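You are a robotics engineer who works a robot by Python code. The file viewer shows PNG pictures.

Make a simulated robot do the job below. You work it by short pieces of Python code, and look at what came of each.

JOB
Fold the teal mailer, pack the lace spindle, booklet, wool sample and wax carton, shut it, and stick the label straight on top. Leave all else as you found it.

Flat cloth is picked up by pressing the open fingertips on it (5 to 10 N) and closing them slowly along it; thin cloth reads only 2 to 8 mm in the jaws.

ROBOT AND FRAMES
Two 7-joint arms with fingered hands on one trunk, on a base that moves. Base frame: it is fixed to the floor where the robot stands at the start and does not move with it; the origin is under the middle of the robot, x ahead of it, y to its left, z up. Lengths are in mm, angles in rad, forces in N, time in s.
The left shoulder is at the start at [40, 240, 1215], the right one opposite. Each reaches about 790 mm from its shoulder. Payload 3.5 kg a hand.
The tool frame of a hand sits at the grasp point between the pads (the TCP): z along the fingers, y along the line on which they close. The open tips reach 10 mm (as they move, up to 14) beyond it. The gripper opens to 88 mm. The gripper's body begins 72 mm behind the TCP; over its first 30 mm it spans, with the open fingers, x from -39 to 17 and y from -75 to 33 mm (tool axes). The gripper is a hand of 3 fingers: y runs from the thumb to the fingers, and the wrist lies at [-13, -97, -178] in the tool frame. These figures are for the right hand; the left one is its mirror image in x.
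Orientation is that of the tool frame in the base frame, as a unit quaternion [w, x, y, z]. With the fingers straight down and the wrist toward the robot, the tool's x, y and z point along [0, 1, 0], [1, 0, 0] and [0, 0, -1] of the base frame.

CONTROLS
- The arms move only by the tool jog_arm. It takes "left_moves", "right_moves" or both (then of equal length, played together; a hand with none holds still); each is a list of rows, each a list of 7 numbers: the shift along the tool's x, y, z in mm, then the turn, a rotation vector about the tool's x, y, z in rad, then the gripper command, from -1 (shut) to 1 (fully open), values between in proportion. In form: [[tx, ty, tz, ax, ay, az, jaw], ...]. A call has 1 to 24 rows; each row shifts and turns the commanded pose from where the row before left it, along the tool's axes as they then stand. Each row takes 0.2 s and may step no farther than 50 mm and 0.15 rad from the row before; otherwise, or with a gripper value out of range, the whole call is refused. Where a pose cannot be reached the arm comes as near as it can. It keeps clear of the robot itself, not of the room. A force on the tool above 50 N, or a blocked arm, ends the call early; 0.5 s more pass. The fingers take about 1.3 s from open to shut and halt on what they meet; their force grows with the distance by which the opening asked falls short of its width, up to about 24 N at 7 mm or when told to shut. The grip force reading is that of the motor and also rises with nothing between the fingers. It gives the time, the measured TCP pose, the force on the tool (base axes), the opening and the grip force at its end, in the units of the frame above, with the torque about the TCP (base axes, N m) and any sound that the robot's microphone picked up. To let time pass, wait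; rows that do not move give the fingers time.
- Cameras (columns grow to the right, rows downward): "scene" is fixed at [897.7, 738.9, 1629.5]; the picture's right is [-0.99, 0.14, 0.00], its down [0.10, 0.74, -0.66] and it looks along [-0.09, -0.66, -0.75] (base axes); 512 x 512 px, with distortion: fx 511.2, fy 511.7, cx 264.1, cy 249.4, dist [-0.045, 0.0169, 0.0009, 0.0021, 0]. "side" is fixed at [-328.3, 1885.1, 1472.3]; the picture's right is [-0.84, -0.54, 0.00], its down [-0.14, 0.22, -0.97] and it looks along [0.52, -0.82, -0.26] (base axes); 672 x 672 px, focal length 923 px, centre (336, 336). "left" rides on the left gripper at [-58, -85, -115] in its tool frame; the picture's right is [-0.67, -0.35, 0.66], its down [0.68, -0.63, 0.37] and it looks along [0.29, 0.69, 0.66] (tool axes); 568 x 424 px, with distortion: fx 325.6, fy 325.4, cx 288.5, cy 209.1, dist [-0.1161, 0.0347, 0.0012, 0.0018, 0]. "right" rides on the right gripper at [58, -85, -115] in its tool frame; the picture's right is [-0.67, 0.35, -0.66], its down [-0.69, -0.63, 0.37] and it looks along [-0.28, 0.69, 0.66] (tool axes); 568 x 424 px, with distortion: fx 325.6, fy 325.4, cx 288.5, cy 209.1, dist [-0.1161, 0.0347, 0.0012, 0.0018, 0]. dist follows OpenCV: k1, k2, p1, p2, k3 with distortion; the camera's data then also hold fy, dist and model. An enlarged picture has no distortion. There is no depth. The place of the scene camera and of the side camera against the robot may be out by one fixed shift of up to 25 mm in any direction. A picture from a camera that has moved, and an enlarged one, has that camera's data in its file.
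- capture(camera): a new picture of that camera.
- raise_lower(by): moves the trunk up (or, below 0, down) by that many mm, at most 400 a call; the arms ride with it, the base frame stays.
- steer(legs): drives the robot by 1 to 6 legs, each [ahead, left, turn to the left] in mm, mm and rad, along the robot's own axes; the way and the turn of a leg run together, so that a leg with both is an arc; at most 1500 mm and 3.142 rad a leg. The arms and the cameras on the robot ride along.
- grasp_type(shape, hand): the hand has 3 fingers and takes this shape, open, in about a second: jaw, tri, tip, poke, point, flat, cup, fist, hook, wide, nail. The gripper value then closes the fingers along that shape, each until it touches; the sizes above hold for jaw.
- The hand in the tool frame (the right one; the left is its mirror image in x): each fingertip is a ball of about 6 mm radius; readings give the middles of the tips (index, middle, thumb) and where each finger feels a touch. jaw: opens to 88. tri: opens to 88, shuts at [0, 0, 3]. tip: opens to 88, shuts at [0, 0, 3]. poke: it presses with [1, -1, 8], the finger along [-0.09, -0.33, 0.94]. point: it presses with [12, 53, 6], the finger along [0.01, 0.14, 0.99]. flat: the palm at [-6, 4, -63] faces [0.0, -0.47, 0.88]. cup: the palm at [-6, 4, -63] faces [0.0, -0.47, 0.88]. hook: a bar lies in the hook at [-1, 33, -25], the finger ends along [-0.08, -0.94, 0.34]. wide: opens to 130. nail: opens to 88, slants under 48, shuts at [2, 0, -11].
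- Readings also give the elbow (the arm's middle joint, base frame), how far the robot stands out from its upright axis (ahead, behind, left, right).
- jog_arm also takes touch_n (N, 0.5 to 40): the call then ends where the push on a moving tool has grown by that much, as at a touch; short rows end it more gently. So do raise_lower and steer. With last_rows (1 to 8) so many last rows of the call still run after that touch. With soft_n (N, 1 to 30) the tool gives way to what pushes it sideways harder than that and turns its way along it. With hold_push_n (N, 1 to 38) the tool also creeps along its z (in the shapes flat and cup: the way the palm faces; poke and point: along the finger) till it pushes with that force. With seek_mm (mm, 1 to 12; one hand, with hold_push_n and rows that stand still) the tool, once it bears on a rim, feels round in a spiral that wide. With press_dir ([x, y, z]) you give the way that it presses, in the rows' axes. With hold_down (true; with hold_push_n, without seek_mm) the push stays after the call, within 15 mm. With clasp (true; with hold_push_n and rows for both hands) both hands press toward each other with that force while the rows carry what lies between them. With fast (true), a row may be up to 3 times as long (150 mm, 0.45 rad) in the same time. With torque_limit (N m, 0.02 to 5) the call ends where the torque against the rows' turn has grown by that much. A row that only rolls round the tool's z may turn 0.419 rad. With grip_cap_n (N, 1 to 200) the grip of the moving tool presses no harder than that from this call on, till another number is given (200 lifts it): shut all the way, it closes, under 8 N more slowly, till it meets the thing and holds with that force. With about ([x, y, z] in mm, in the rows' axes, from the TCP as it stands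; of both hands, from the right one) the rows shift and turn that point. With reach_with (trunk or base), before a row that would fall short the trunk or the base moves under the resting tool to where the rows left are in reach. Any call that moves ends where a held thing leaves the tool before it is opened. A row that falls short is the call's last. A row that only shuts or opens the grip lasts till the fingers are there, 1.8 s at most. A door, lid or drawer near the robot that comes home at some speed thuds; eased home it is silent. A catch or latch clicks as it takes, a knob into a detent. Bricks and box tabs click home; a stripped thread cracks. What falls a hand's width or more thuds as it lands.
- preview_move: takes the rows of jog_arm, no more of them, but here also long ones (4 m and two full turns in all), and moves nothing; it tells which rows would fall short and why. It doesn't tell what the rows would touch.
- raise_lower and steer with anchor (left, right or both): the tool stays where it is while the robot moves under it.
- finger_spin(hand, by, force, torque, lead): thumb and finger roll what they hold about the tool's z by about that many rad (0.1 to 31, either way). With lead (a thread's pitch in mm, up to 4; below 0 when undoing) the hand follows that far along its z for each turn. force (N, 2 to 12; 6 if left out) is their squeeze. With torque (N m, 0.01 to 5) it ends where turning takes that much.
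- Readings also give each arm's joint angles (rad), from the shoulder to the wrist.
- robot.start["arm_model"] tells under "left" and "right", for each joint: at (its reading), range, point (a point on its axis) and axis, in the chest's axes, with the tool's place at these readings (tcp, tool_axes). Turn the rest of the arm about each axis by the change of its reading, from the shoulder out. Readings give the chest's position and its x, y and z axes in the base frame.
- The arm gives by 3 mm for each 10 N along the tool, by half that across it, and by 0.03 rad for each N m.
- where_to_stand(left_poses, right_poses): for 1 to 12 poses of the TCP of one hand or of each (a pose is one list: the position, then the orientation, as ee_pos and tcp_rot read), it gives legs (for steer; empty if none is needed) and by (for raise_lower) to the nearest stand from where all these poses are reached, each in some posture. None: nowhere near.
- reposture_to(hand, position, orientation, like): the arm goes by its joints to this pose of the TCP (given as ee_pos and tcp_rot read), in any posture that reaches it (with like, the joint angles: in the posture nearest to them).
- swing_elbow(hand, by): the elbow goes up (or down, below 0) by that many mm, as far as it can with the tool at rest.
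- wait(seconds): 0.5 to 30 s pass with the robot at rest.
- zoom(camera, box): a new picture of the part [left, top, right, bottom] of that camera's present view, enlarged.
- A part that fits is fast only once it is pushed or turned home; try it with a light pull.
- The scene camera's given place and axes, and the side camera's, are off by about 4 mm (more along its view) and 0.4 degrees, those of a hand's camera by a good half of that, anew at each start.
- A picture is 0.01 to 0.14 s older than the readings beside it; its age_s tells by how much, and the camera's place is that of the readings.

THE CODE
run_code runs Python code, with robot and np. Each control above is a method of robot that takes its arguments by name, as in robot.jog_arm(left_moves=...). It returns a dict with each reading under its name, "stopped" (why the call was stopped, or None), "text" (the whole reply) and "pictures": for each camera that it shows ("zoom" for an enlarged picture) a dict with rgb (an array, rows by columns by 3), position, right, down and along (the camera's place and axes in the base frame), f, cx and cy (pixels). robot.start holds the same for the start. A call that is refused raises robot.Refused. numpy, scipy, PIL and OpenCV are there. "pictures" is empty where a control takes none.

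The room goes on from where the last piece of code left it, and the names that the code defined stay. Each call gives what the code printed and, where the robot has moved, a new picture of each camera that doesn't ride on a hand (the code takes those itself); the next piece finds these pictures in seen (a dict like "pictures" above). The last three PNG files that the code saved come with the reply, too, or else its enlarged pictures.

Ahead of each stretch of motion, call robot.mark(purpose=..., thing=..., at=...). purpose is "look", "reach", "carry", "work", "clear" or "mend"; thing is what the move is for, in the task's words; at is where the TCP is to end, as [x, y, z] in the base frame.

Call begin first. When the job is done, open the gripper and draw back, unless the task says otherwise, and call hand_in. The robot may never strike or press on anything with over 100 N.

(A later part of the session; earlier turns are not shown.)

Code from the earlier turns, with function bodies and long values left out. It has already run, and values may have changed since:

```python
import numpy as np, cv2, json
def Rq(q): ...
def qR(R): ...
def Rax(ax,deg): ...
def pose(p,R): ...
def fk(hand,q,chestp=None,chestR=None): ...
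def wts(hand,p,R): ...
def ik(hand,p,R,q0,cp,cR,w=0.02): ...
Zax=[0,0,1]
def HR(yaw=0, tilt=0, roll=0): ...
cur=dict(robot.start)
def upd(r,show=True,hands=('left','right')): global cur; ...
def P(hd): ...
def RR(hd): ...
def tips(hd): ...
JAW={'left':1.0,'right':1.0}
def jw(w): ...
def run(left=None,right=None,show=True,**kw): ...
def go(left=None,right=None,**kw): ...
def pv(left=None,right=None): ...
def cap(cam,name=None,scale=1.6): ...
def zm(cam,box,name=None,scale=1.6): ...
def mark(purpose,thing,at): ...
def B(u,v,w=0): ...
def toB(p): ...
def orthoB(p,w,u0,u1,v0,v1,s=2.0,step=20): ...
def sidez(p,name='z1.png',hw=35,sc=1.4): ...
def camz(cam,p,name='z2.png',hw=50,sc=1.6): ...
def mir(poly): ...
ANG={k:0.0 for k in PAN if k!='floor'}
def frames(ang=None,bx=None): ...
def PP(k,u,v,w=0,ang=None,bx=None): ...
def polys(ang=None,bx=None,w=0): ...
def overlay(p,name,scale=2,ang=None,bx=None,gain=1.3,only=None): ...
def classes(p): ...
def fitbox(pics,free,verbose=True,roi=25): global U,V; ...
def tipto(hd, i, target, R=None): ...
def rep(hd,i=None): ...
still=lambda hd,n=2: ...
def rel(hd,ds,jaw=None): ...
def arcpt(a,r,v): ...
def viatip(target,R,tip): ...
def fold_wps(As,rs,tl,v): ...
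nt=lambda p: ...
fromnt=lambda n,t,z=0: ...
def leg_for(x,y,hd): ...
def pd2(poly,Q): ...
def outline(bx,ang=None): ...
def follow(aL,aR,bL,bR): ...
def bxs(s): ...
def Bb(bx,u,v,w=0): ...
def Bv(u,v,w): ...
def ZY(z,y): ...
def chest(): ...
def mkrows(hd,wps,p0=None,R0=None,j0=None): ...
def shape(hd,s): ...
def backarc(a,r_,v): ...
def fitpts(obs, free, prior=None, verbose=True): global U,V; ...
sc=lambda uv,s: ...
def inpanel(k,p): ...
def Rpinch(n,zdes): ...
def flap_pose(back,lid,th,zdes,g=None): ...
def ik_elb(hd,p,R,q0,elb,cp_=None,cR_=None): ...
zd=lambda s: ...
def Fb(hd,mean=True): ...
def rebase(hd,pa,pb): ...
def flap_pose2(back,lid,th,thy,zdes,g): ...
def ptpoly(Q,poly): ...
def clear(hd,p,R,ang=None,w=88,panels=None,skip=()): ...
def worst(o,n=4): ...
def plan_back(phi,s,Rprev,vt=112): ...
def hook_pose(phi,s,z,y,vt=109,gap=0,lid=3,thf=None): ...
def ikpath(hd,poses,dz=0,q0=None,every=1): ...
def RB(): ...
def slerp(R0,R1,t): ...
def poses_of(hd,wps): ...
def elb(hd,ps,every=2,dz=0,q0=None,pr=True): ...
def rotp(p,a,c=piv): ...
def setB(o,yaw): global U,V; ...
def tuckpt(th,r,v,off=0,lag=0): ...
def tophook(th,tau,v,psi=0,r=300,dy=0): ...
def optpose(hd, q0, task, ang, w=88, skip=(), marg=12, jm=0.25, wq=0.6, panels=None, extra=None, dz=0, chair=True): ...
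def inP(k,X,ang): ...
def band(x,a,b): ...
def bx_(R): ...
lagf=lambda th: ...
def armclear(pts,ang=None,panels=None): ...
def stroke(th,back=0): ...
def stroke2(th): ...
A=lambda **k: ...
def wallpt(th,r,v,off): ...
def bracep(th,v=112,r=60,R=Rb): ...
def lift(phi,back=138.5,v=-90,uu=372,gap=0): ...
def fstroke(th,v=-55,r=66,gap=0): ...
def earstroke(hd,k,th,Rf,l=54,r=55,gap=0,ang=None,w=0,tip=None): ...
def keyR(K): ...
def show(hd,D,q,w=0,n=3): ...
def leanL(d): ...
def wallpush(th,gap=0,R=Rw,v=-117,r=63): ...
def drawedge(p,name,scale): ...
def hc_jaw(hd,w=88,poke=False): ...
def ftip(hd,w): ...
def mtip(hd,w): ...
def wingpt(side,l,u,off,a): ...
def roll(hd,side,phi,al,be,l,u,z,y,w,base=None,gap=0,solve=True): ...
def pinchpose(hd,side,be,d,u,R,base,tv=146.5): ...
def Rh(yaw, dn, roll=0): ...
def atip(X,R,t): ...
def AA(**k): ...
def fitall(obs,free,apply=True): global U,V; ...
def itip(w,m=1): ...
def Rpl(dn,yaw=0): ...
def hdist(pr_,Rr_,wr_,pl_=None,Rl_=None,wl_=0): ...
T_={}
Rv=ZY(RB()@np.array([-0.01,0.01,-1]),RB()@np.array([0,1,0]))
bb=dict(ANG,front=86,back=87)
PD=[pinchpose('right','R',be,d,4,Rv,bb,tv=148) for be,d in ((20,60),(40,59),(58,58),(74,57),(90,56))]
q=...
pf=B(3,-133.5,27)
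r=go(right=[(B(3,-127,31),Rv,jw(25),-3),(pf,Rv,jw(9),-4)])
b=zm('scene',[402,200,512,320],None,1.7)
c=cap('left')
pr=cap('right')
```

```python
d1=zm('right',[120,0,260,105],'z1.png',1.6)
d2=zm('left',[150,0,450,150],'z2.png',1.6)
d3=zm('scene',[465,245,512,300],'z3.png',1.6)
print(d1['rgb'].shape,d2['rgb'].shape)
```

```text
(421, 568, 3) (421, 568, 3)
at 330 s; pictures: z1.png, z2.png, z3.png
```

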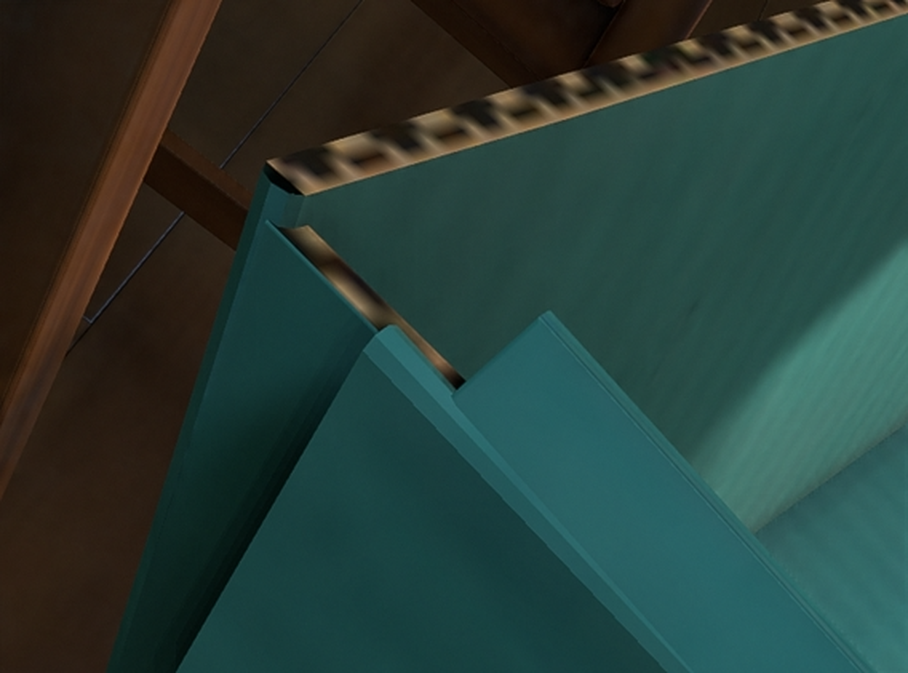

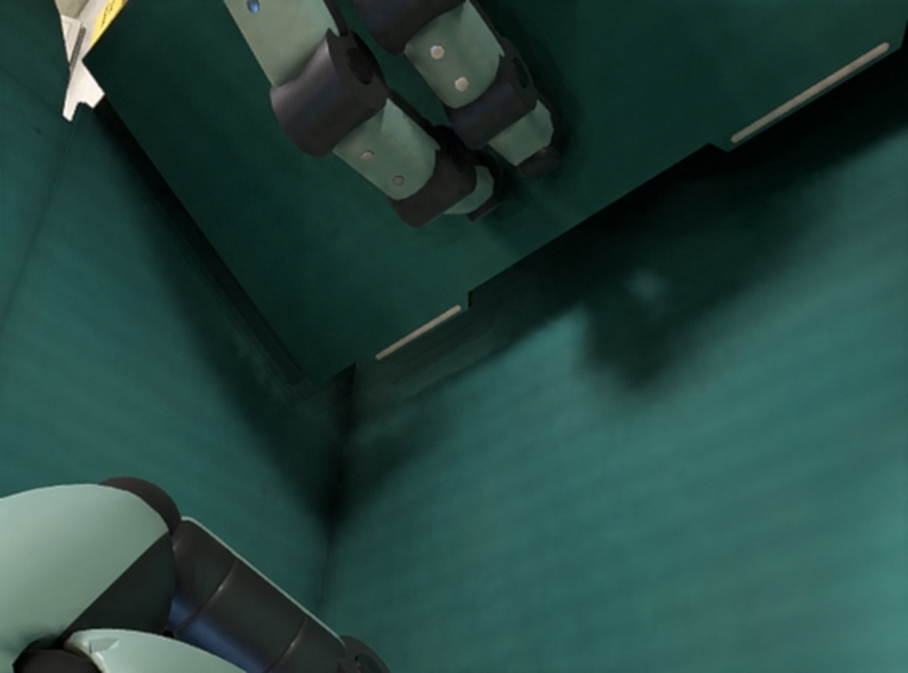

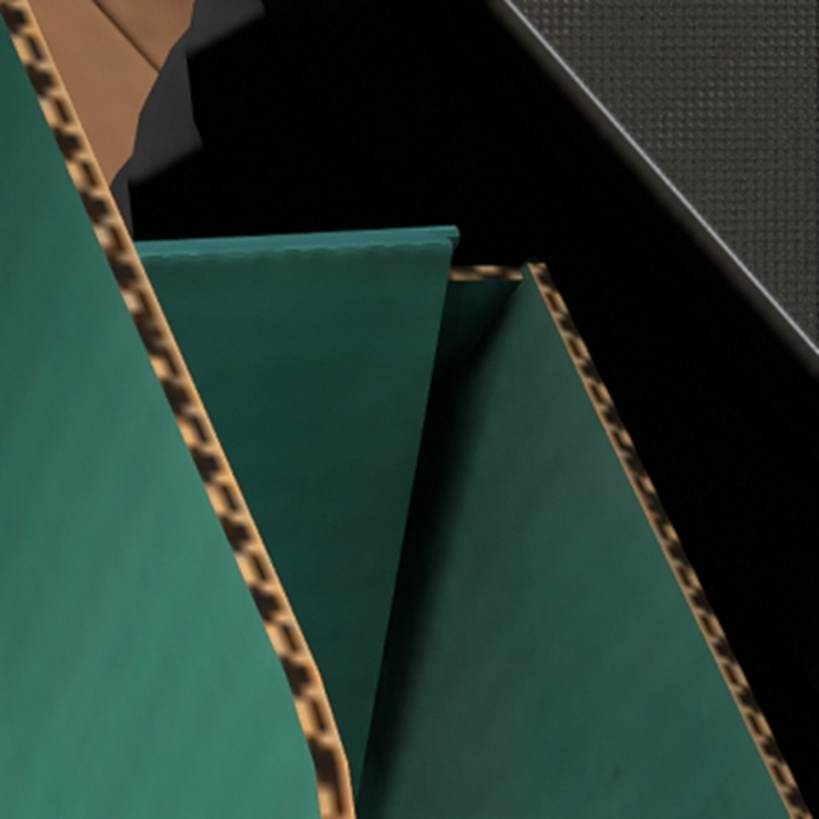

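```python
r=robot.wait(seconds=0.5); upd(r,True); rep('right')
d1=zm('right',[120,0,260,105],'z1.png',1.6); d2=zm('left',[150,0,450,150],'z2.png',1.6); d3=zm('scene',[465,245,512,300],'z3.png',1.6)
```

```text
t 332.6 stopped: None
 left pos [487.7, 296.3, 809.5] F [-0.4, -5.5, 20.1] T [0.01, 0.16, 0.04] w 0.0 g 24.0
 right pos [456.0, 146.2, 836.0] F [0.7, 13.9, 19.5] T [0.56, -0.07, 0.06] w 42.8 g 5.1
  left_mean force: [-0.26, -5.47, 20.35]
  left_still pressing with: 20
  left_touch: [[-5.6, -3.7, 0.8], None, None]
  right_mean force: [0.51, 13.53, 19.26]
  right_touch: [[6.2, 28.5, 3.9], [-9.3, 28.0, 4.8], None]
  stops so far: 1, the hardest at 52 N
right tips(tool) [[4.7, 30.4, 3.1], [-8.4, 30.6, 2.7], [0.5, -22.1, 1.8]] in box frame [array([ -2.9, -98.8,  30.4]), array([ 10.2, -98.6,  30.8]), array([   1.6, -151.3,   30.1])]
at 335 s; pictures: scene, side, z1.png, z2.png, z3.png
```

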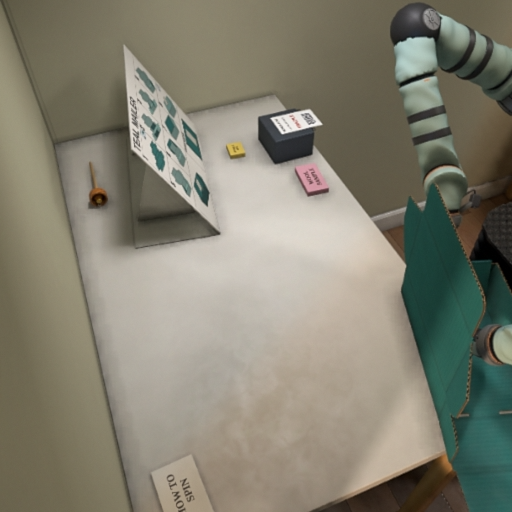

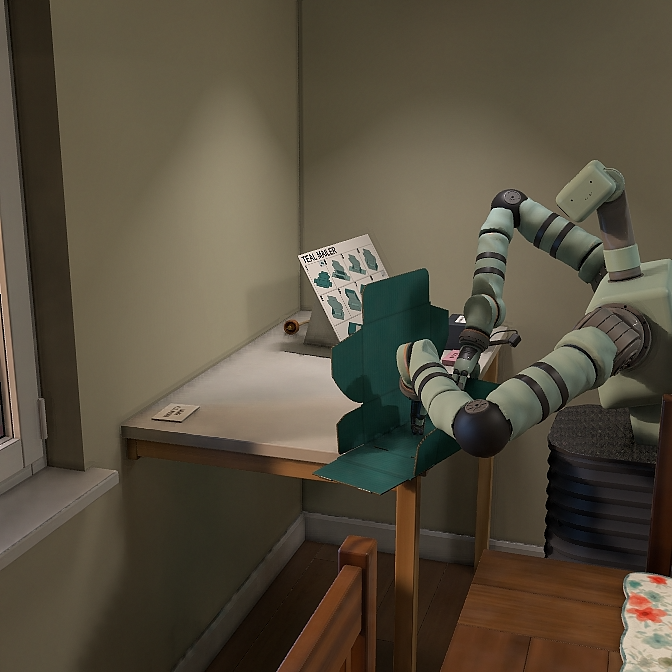

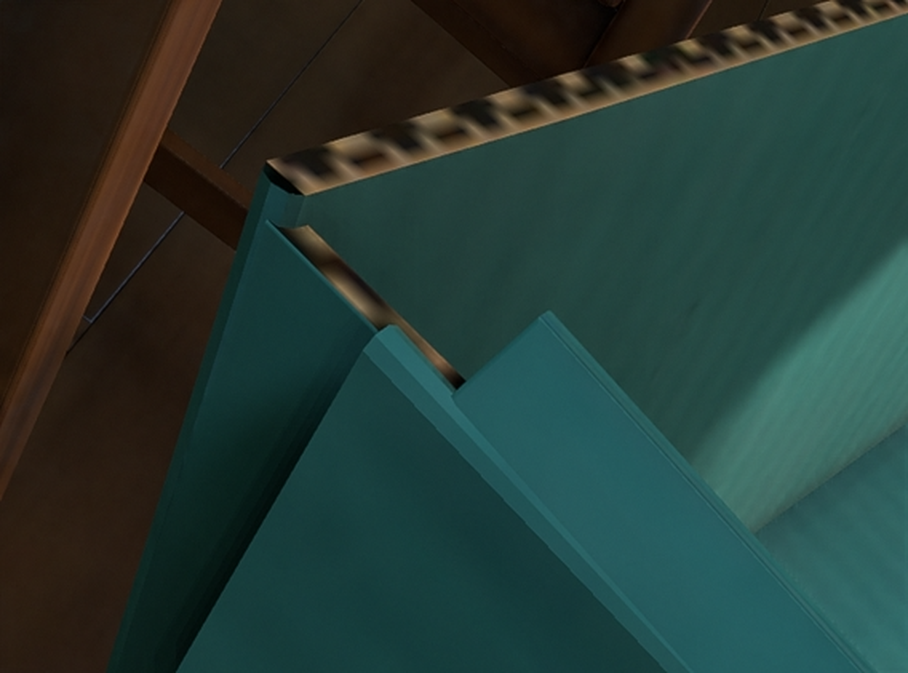

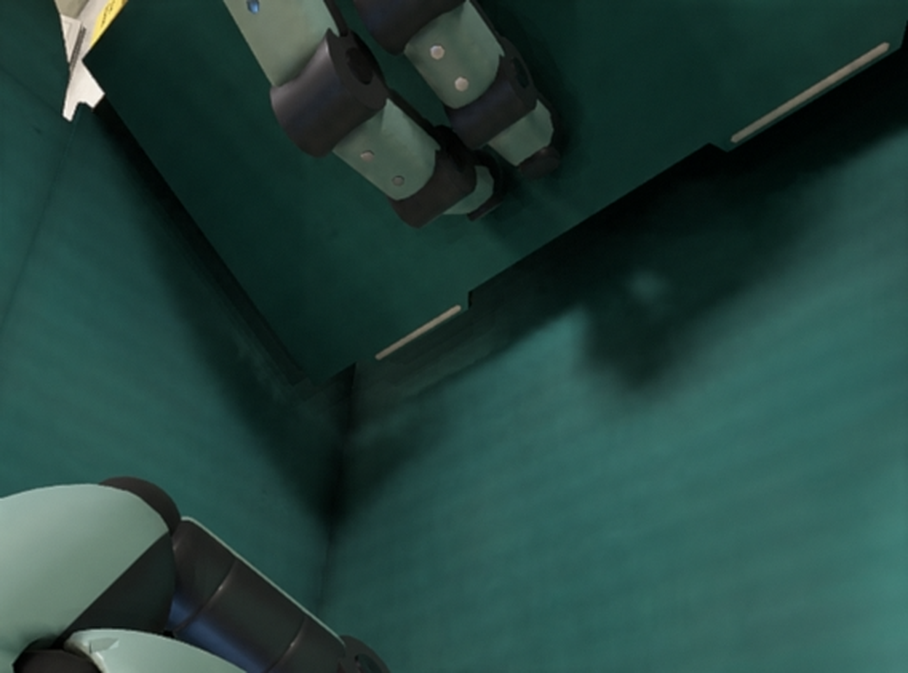

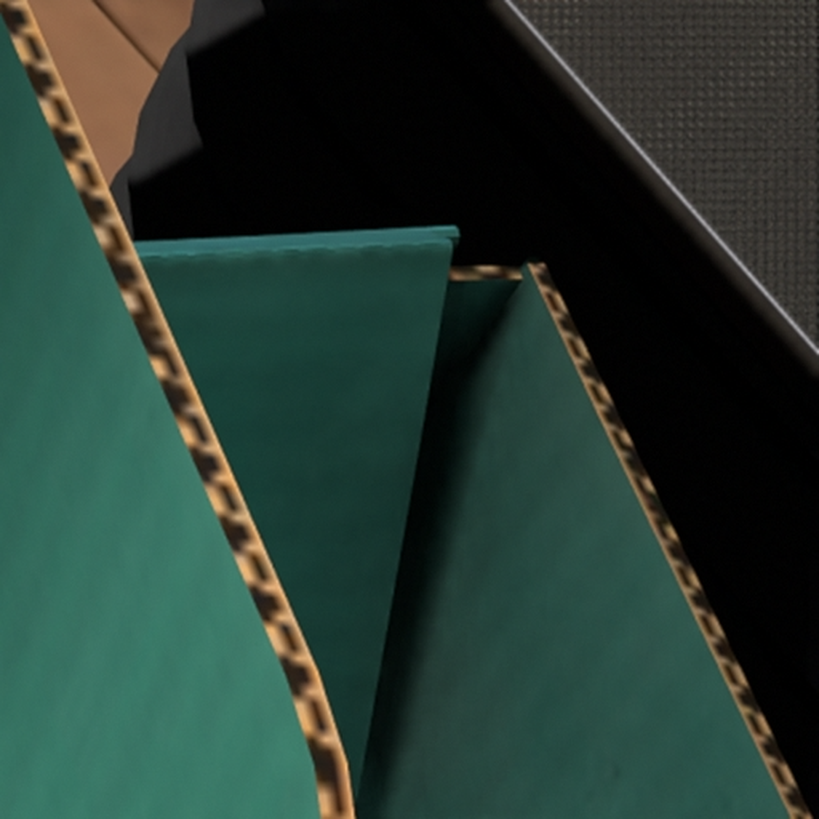

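```python
s=1.6
ANG.update(tR=45,iR=105,sR=91,front=82)
obs=[(d1,sc(uv,s),k,q) for uv,k,q in [((547,312),'tR',(-79,-229.5,-3)),((455,393),'tR',(-79,-222.3,-3)),((365,350),'sR',(-82.5,-221,-3)),((268,163),'front',(-164,-133.5,-3)),((268,221),'efR',(-162.5,-136,-3)),((176,672),'sR',(-82.5,-185,-3))][:5]]
obs+=[(d2,sc(uv,s),k,q) for uv,k,q in [((84,58),'iR',(79,-229.5,-3)),((472,293),'iR',(28,-309.5,-3)),((709,146),'iR',(-28,-309.5,-3)),((310,388),'iR',(75.5,-309.5,-3))]]
obs+=[(d3,sc(uv,s),k,q) for uv,k,q in [((453,240),'iR',(-79,-229.5,-3)),((537,263),'front',(-164,-134.5,-1.5))]]
an,bx=fitall(obs,['x','y','z','sR','tR','iR','front'],apply=False)
overlay(d1,'o1.png',1.6,ang=an,bx=bx); overlay(d2,'o2.png',1.6,ang=an,bx=bx)
# finger constraint
T=frames(an,bx); print([(T['iR'][0].T@(t-T['iR'][1])).round(1) for t in tips('right')])
```

```text
{'x': np.float64(0.1), 'y': np.float64(0.8), 'z': np.float64(4.8), 'sR': np.float64(-2.7), 'tR': np.float64(46.0), 'iR': np.float64(-37.5), 'front': np.float64(1.3)}
fit [462.8 276.1 808.2] -3.83 nt [517.7 149.6] {'front': 83.3, 'back': 87.0, 'efL': 0.3, 'ebL': -5.2, 'flL': -19.3, 'sL': 0.8, 'efR': 91.0, 'ebR': 91.0, 'flR': 2.2, 'sR': 88.3, 'tR': 91.0, 'iR': 67.5} res [2.2 1.5 1.9 0.5 0.8 6.  2.7 1.6 1.1 3.3 1.4]
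[array([  -2.9, -294.7,  -10.4]), array([  10.2, -294.5,  -10.8]), array([   1.5, -274.3,   38. ])]
at 335 s; pictures: o1.png, o2.png
```

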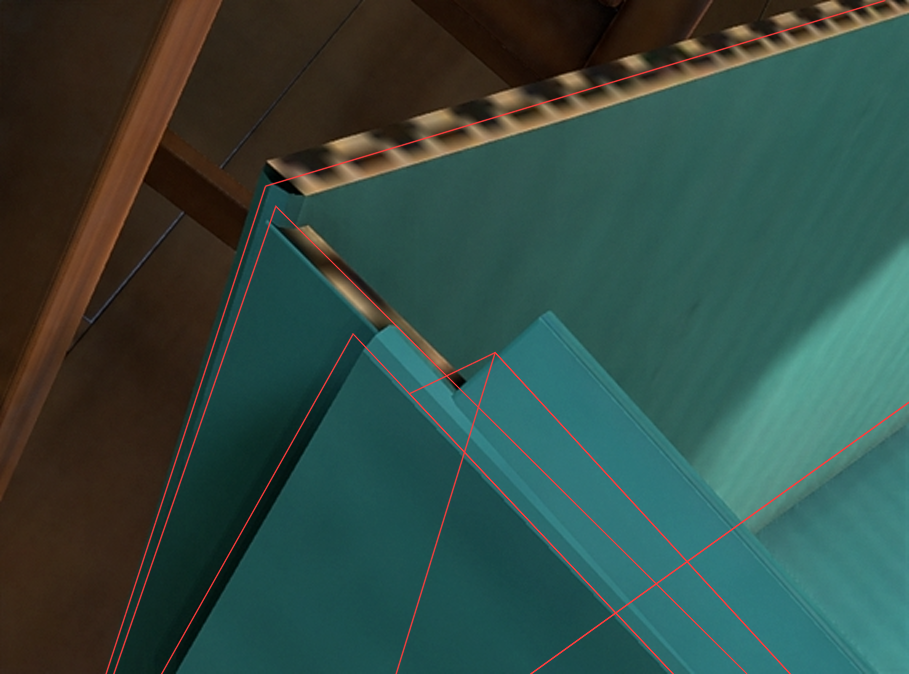

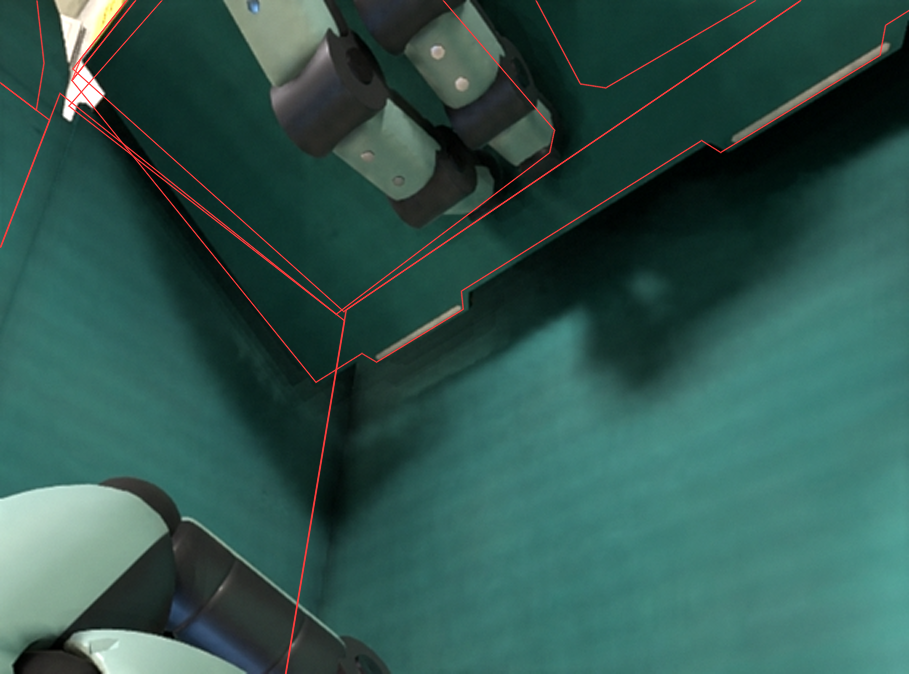

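```python
ANG.update(tR=47,iR=98,sR=90,front=83,back=87)
p1=B(2,-117,43); p2=B(-18,-117,43)
mark('work','teal mailer',p2)
rows=mkrows('right',[(p1,Rv,jw(43),-3),(p2,Rv,jw(43),-2)],p0=pf,R0=Rv,j0=jw(36))
r=run(right=rows)
rep('right')
d1=zm('right',[60,0,300,180],'z1.png',1.6); c=cap('left'); overlay(c,'o2.png',1.6)
# plan of the left press
def Rleft(tilt,yaw):
    t=np.radians(tilt); return RB()@Rax(Zax,yaw)@ZY([0,-np.sin(t),-np.cos(t)],[0,-np.cos(t),np.sin(t)])
LT=np.array([1.0,-4,1.0])
print(cur['left_fingertips'])
for tilt,yaw,u in ((35,18,48),(45,18,48),(25,22,48),(55,15,48)):
    R=Rleft(tilt,yaw); p=B(u,-133,97)
    q,e,ea,pts=ik('left',p,R,np.array(cur['left_joint angles']),*chest(),0.005)
    print(tilt,yaw,round(e,1),q.round(2),'elb',nt(pts[3]).round(),round(pts[3][2]),worst(clear('left',p,R,ANG,0),5),worst(hdist(P('right'),RR('right'),43,p,R,0),2),worst(armclear(pts,ANG),2))
```

```text
t 337.0 stopped: None
 left pos [487.8, 296.2, 809.4] F [-2.2, -2.2, 19.6] T [-0.03, 0.1, 0.0] w 0.0 g 24.2
 right pos [434.1, 157.6, 844.3] F [-0.1, 0.4, 0.9] T [0.09, 0.02, 0.0] w 42.2 g 0.0
  left_still pressing with: 20
  left_touch: [[-5.0, -2.9, 0.1], None, None]
  right_touch: [[5.0, 22.3, 6.3], [-8.6, 23.4, 5.8], None]
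  right joints allow a turn about the tool's z of: [1.571, -2.094]
  stops so far: 1, the hardest at 52 N
right tips(tool) [[5.2, 26.4, 2.9], [-9.4, 26.4, 2.5], [0.2, -27.7, 3.2]] in box frame [array([-25.9, -93. ,  38.2]), array([-11.3, -93. ,  38.5]), array([ -20.8, -147.1,   37.5])]
[[-4.3, -5.2, 0.4], [9.4, -4.5, -1.4], [1.0, 4.6, -2.5]]
35 18 0.0 [ 0.86  0.73 -0.51  2.06  1.92 -1.05 -0.28] elb [394. 413.] 878 [('t3/tR', -2.4), ('t3/iR', -2.4), ('m3/iR', 3.9), ('m3/tR', 3.9), ('t3/sR', 5.1)] [('p2/t1', 10.9), ('p2/t2', 14.9)] [('fore/front', 3.9), ('fore/efL', 4.4)]
45 18 0.0 [ 0.72  0.63 -0.41  2.03  2.02 -1.03 -0.48] elb [363. 400.] 840 [('t3/iR', -3.6), ('t3/tR', -3.6), ('t3/sR', 3.9), ('t3/ebR', 4.4), ('m3/iR', 4.9)] [('p2/t1', 12.5), ('p2/t2', 16.6)] [('fore/front', -20.2), ('fore/efL', -16.6)]
25 22 0.0 [ 1.    0.8  -0.61  2.11  1.77 -1.1   0.02] elb [419. 416.] 914 [('t3/tR', -1.2), ('t3/iR', -1.2), ('m3/iR', 2.6), ('m3/tR', 2.6), ('i3/iR', 5.1)] [('p2/t1', 8.4), ('p2/t2', 12.4)] [('wrist/lid', 25.1), ('fore/front', 27.6)]
55 15 0.0 [ 0.63  0.49 -0.31  1.94  2.2  -1.14 -0.68] elb [338. 370.] 808 [('t3/iR', -4.6), ('t3/tR', -4.6), ('t3/sR', 2.8), ('t3/ebR', 3.8), ('m3/iR', 6.0)] [('p2/i1', 16.4), ('p2/i2', 17.8)] [('fore/front', -40.4), ('fore/efL', -9.7)]
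at 337 s; pictures: scene, side, z1.png, o2.png
```

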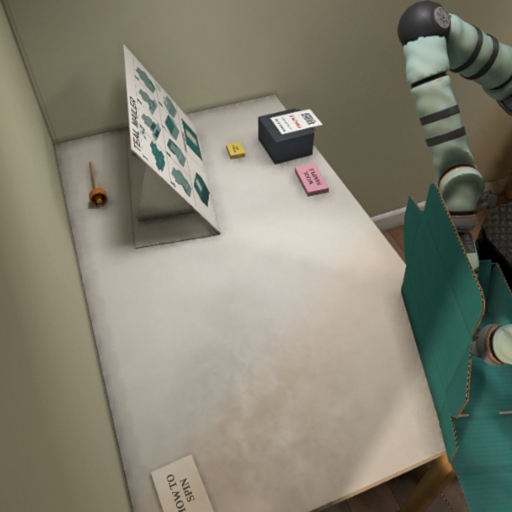

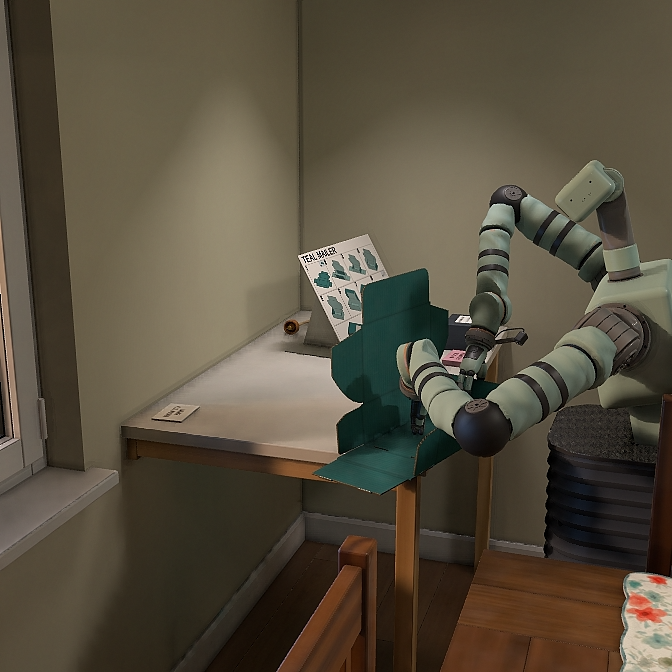

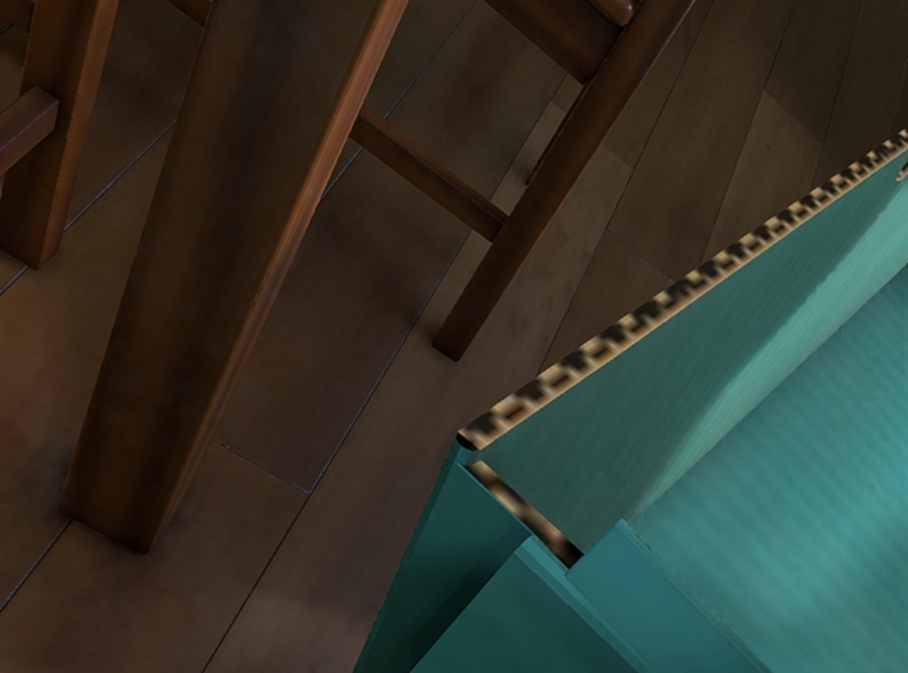

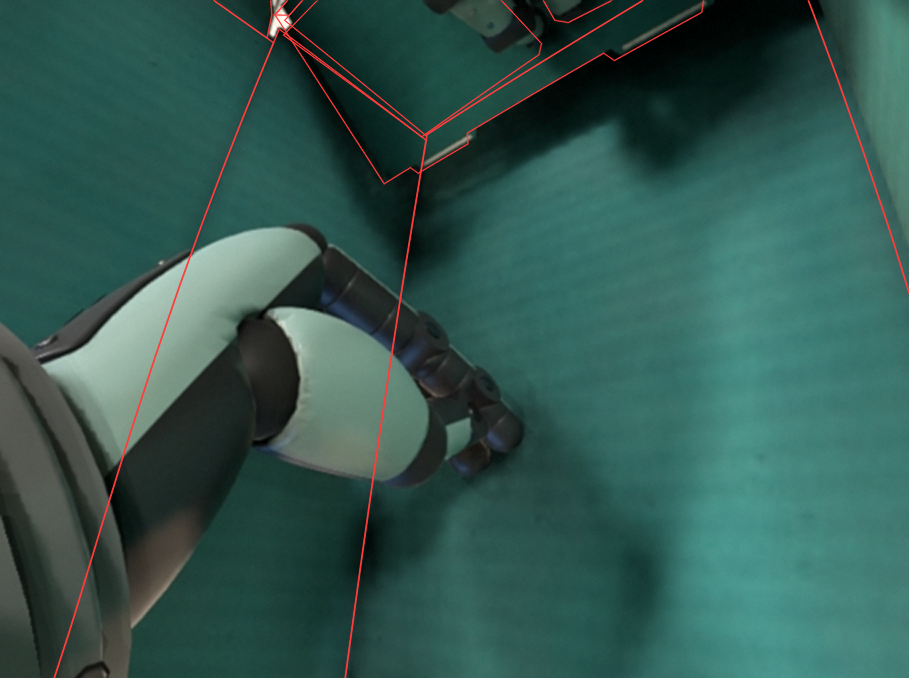

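```python
ANG.update(iR=102)
RL=Rleft(25,20); LF=np.array([2.5,-4.8,-0.5])
R0=RR('left')
LP=[(B(30,12,45),slerp(R0,RL,0.15)),(B(42,-60,98),slerp(R0,RL,0.6)),(B(48,-133.5,110)-RL@LF,RL)]
prev=(P('left'),R0); q=np.array(cur['left_joint angles'])
for p1,R1_ in LP:
    for f in (0.5,1):
        p=prev[0]+(p1-prev[0])*f; R=slerp(prev[1],R1_,f)
        q,e,ea,pts=ik('left',p,R,q,*chest(),0.005)
        print(toB(p).round(),round(e,1),q.round(2),'elb',nt(pts[3]).round(),round(pts[3][2]),worst(clear('left',p,R,ANG,0),3),worst(hdist(P('right'),RR('right'),43,p,R,0),2),worst(armclear(pts,ANG),1))
    prev=(p1,R1_)
p=B(48,-133.5,90)-RL@LF
print(worst(clear('left',p,RL,ANG,0,panels=['lid','flR','back']),3),worst(hdist(P('right'),RR('right'),43,p,RL,0),3))
print(worst(hdist(B(-20,-133,28),RR('right'),12,p,RL,0),3))
```

```text
[27. 17. 26.] 0.0 [ 0.9   1.14 -0.63  2.11  1.82 -1.26  0.08] elb [372. 494.] 964 [('t3/floor', 16.3), ('i3/floor', 16.7), ('m3/floor', 16.8)] [('m1/i1', 65.0), ('m2/i1', 66.0)] [('wrist/lid', 41.6)]
[30. 12. 45.] 0.0 [ 0.92  1.15 -0.6   2.11  1.88 -1.27  0.07] elb [377. 493.] 970 [('m1/back', 19.4), ('m1/lid', 19.8), ('p2/lid', 20.1)] [('m1/i1', 62.5), ('m1/i2', 63.5)] [('wrist/lid', 39.9)]
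[ 36. -24.  72.] 0.0 [ 0.97  1.08 -0.59  2.12  1.91 -1.24  0.07] elb [391. 479.] 964 [('m1/lid', 17.3), ('m2/lid', 18.3), ('p2/lid', 18.9)] [('m1/i2', 45.4), ('m1/i1', 46.0)] [('wrist/lid', 36.0)]
[ 42. -60.  98.] 0.0 [ 1.02  1.01 -0.58  2.12  1.93 -1.22  0.06] elb [407. 460.] 958 [('m1/lid', 15.3), ('m2/lid', 16.3), ('p2/lid', 17.2)] [('p2/i2', 29.5), ('p2/i1', 30.4)] [('wrist/lid', 30.9)]
[ 45. -99. 105.] 0.0 [ 1.03  0.91 -0.6   2.12  1.88 -1.17  0.05] elb [418. 437.] 940 [('m1/lid', 15.3), ('m2/lid', 16.3), ('p2/lid', 17.2)] [('p2/t2', 21.5), ('p2/t3', 23.6)] [('wrist/lid', 27.3)]
[  47. -139.  112.] 0.0 [ 1.04  0.8  -0.61  2.1   1.82 -1.12  0.02] elb [428. 411.] 923 [('t3/iR', 11.3), ('t3/tR', 11.3), ('m1/flR', 14.3)] [('p2/t1', 11.8), ('p2/t2', 14.7)] [('wrist/lid', 22.8)]
[('m1/flR', 13.3), ('m2/flR', 14.3), ('p2/lid', 15.9)] [('p2/t1', 7.3), ('p2/t2', 12.3), ('p2/i1', 18.0)]
[('p2/t1', 12.2), ('p2/t2', 15.1), ('p2/i1', 21.2)]
at 337 s; pictures: none, as the robot has not moved
```

```python
mark('reach','teal mailer',LP[2][0])
r=go(left=[(LP[0][0],LP[0][1],None,-2),(LP[1][0],LP[1][1],None,-3),(LP[2][0]+[0,0,4.],RL,None,-3)])
rep('left'); rep('right')
c=cap('left'); pr=cap('right')
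a=zm('side',[400,300,520,420],None,1.3)
overlay(a,'o1.png',1.3); overlay(c,'o2.png',1.6); overlay(pr,'o3.png',1.6)
```

```text
t 339.1 stopped: None
 left pos [501.0, 133.6, 910.7] F [0.9, 0.3, 0.9] T [0.0, 0.01, 0.0] w 0.0 g 23.8
 right pos [435.3, 158.2, 845.0] F [-0.2, 0.7, 0.4] T [0.04, 0.02, 0.01] w 43.9 g 0.0
  right_touch: [[4.4, 23.6, 6.6], [-9.0, 23.8, 6.2], None]
  left joints allow a turn about the tool's z of: [4.014, -1.396]
  stops so far: 1, the hardest at 52 N
left tips(tool) [[-4.2, -5.9, -0.5], [9.4, -4.5, -1.4], [1.0, 5.5, -2.1]] in box frame [array([  41.9, -135. ,  105.3]), array([  55. , -131.3,  106.7]), array([  50. , -142.4,  111.5])]
right tips(tool) [[5.2, 26.4, 2.9], [-9.2, 27.4, 3.1], [-0.5, -28.8, 2.6]] in box frame [array([-24.7, -92.3,  38.9]), array([-10.3, -91.3,  38.5]), array([ -19. , -147.5,   38.9])]
at 339 s; pictures: scene, side, o1.png, o2.png, o3.png
```

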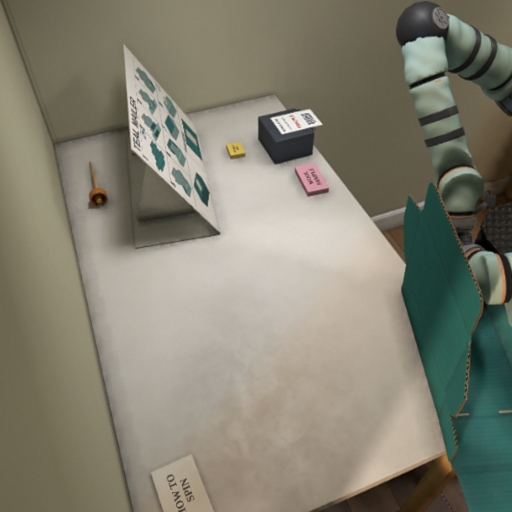

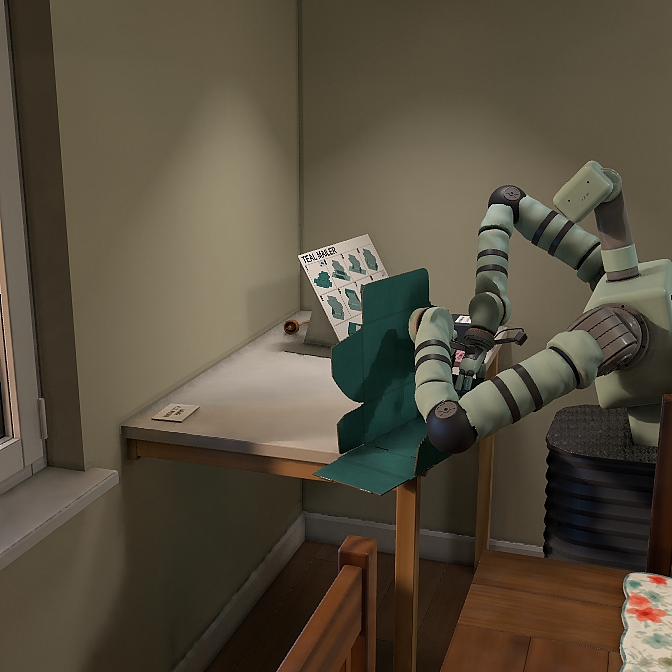

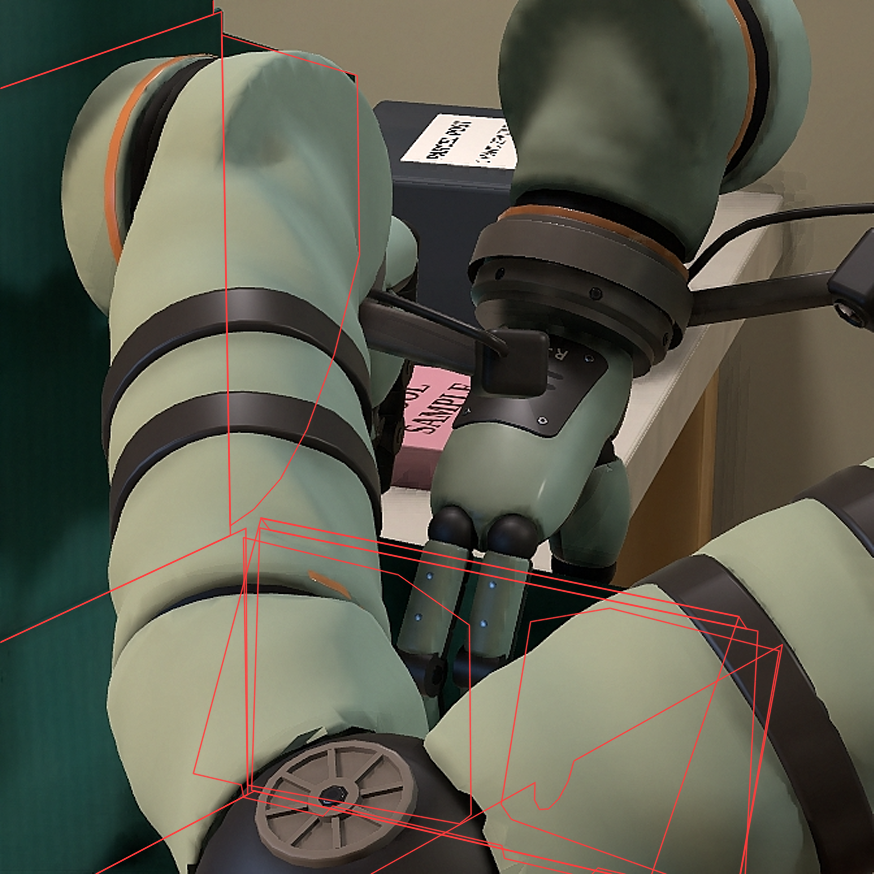

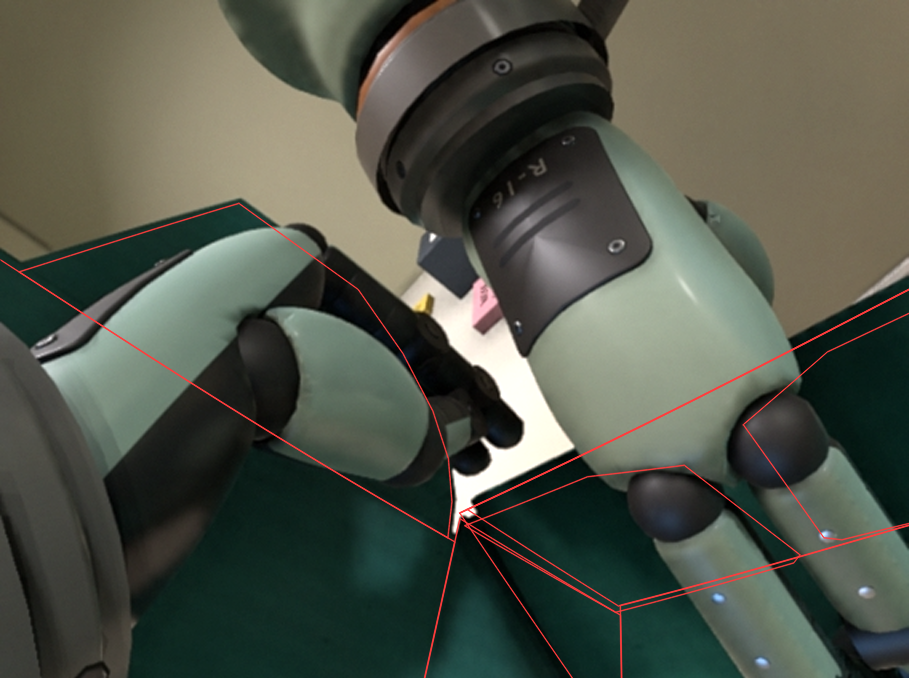

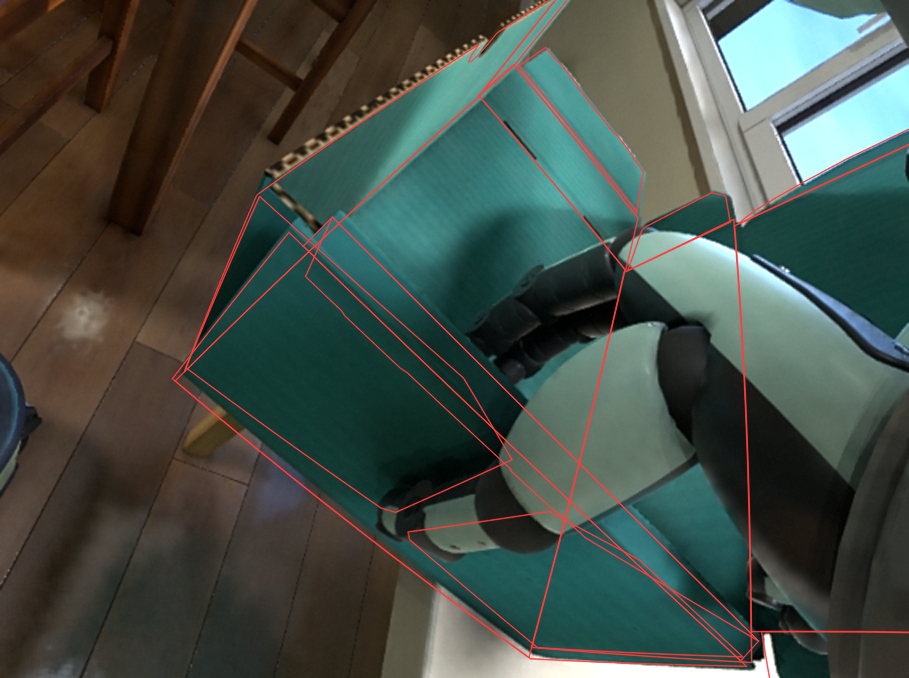

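```python
pl=P('left')+np.array([0,0,-20.])
mark('work','teal mailer',pl)
r=go(left=[(pl,RR('left'),None,7)],touch_n=5)
rep('left')
dn=[float(v) for v in RR('left').T@np.array([0,0,-1.])]
r=run(left=[[0,0,0,0,0,0,-1]]*5,hold_push_n=22,press_dir=dn,hold_down=True)
rep('left'); rep('right'); print(r['text'][-300:])
c=cap('left'); d1=zm('right',[120,70,260,175],'z1.png',1.6)
overlay(c,'o2.png',1.6)
```

```text
t 340.4 stopped: stopped in row 3 (left hand): the force on the tool changed by as much as was asked; the commanded pose now lies on the row's line, as far along as the tool got
 left pos [500.2, 133.0, 896.0] F [-0.5, 0.5, 0.6] T [0.03, 0.02, 0.05] w 0.0 g 21.8
 right pos [435.1, 158.4, 845.4] F [-0.5, 1.8, 0.6] T [0.06, -0.01, -0.01] w 44.3 g 0.0
  right_touch: [[5.4, 24.3, 7.3], [-9.4, 23.6, 5.5], None]
  left joints allow a turn about the tool's z of: [3.491, -1.396]
  stops so far: 1, the hardest at 52 N
  stopped in row 3 (left hand): the force on the tool changed by as much as was asked; the commanded pose now lies on the row's line, as far along as the tool got
left tips(tool) [[-4.2, -5.9, -0.5], [8.7, -6.3, -2.4], [0.7, 5.0, -1.8]] in box frame [array([  41.1, -135.7,   90.6]), array([  52.9, -130.2,   92.2]), array([  48.9, -142.8,   96.3])]
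t 341.9 stopped: None
 left pos [499.0, 133.9, 893.8] F [1.1, 0.3, 20.2] T [0.05, 0.07, -0.05] w 0.0 g 5.3
 right pos [435.7, 159.8, 844.8] F [0.9, 0.0, -0.2] T [0.02, 0.0, 0.03] w 43.2 g 0.1
  left_mean force: [1.71, 0.98, 18.03]
  left_still pressing with: 22
  left_touch: [[-2.8, -3.6, 0.6], None, None]
  right_mean force: [-0.04, 0.47, 0.28]
  right_touch: [[5.6, 23.1, 7.0], [-8.4, 23.8, 6.9], [-0.1, -22.7, 1.6]]
  left joints allow a turn about the tool's z of: [3.142, -1.396]
  stops so far: 1, the hardest at 52 N
left tips(tool) [[-5.1, -3.6, 0.6], [8.7, -6.3, -2.4], [0.7, 5.0, -1.8]] in box frame [array([  39.9, -137.6,   88.3]), array([  51.6, -129.4,   89.9]), array([  47.6, -142. ,   94.1])]
right tips(tool) [[5.1, 26.5, 4.0], [-9.0, 27.5, 2.9], [-0.5, -28.6, 1.7]] in box frame [array([-24.3, -90.6,  37.6]), array([-10.2, -89.6,  38.5]), array([ -18.7, -145.7,   39.6])]
96]
trunk travel left (down, up): [-143.0, 311.0]
robot x, y, heading: [77.3, 46.8, 0.211]
stands out: [486.0, 257.0, 473.0, 344.0]
chest position: [122.2, 61.5, 1060.8]
chest axes: [[0.9462, 0.2002, -0.2543], [-0.2071, 0.9783, -0.0006], [0.2487, 0.0532, 0.9671]]
stops so far: 1, the hardest at 52 N
at 342 s; pictures: scene, side, z1.png, o2.png
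```

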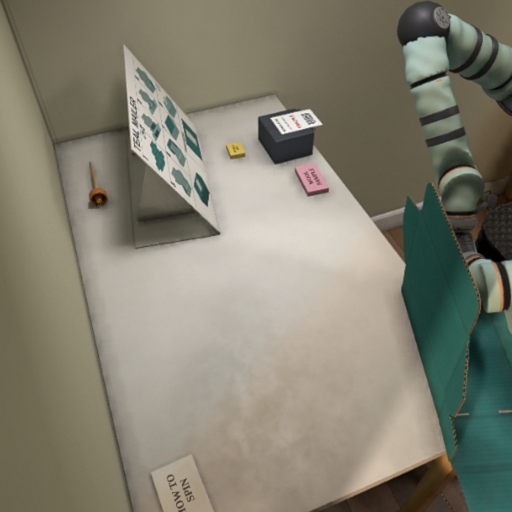

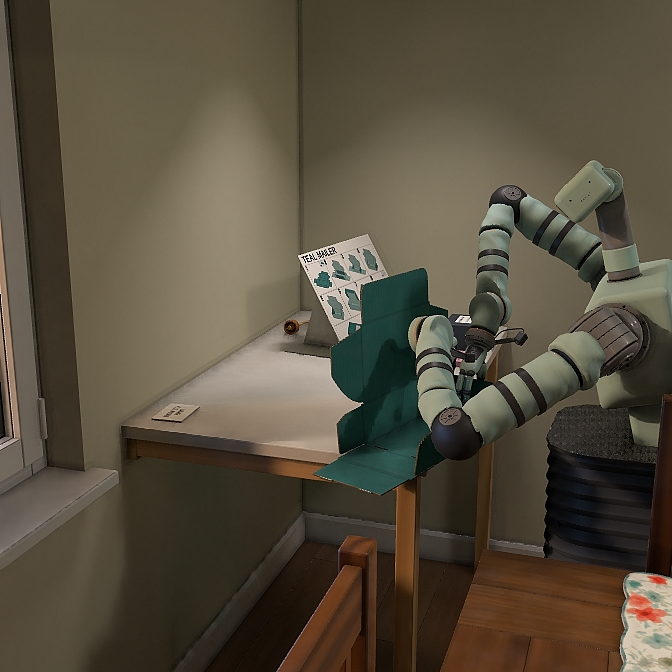

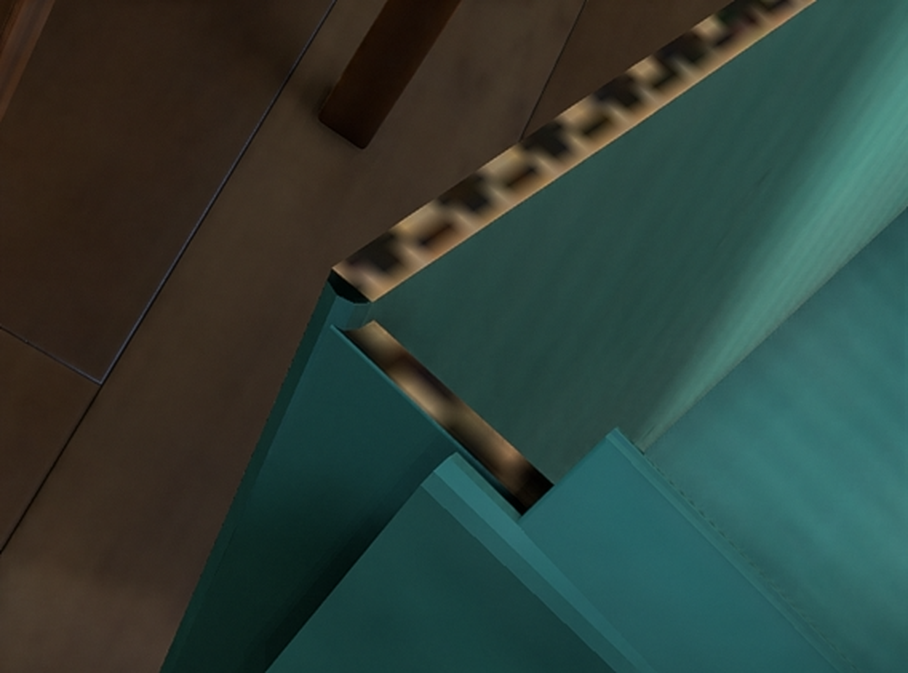

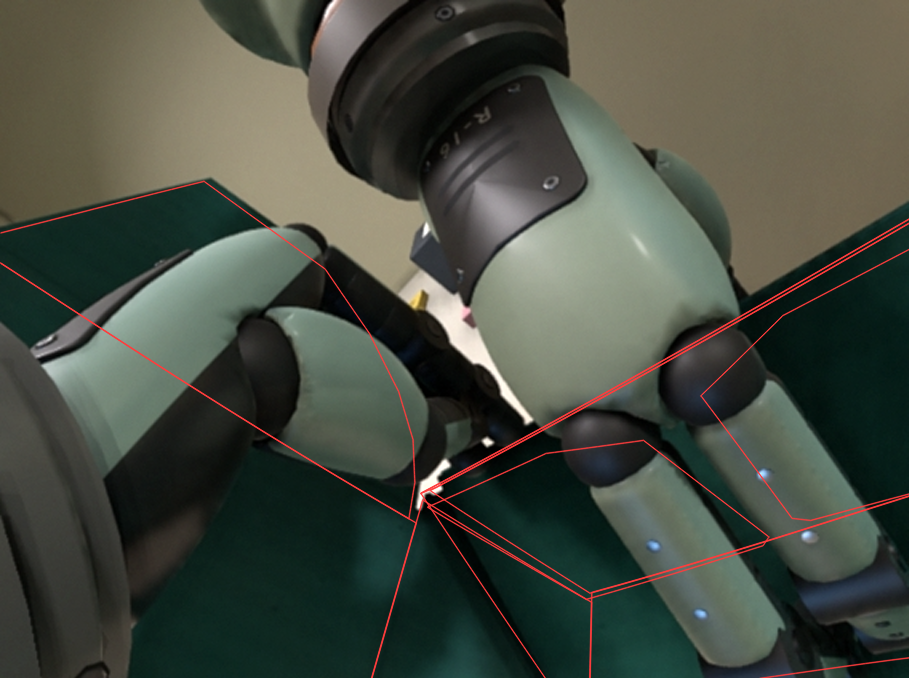

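```python
pr=cap('right'); overlay(pr,'o3.png',1.6)
d2=zm('left',[230,240,350,330],'z2.png',1.6)
d3=zm('right',[380,300,540,420],'z3.png',1.6)
```

```text
at 342 s; pictures: o3.png, z2.png, z3.png
```

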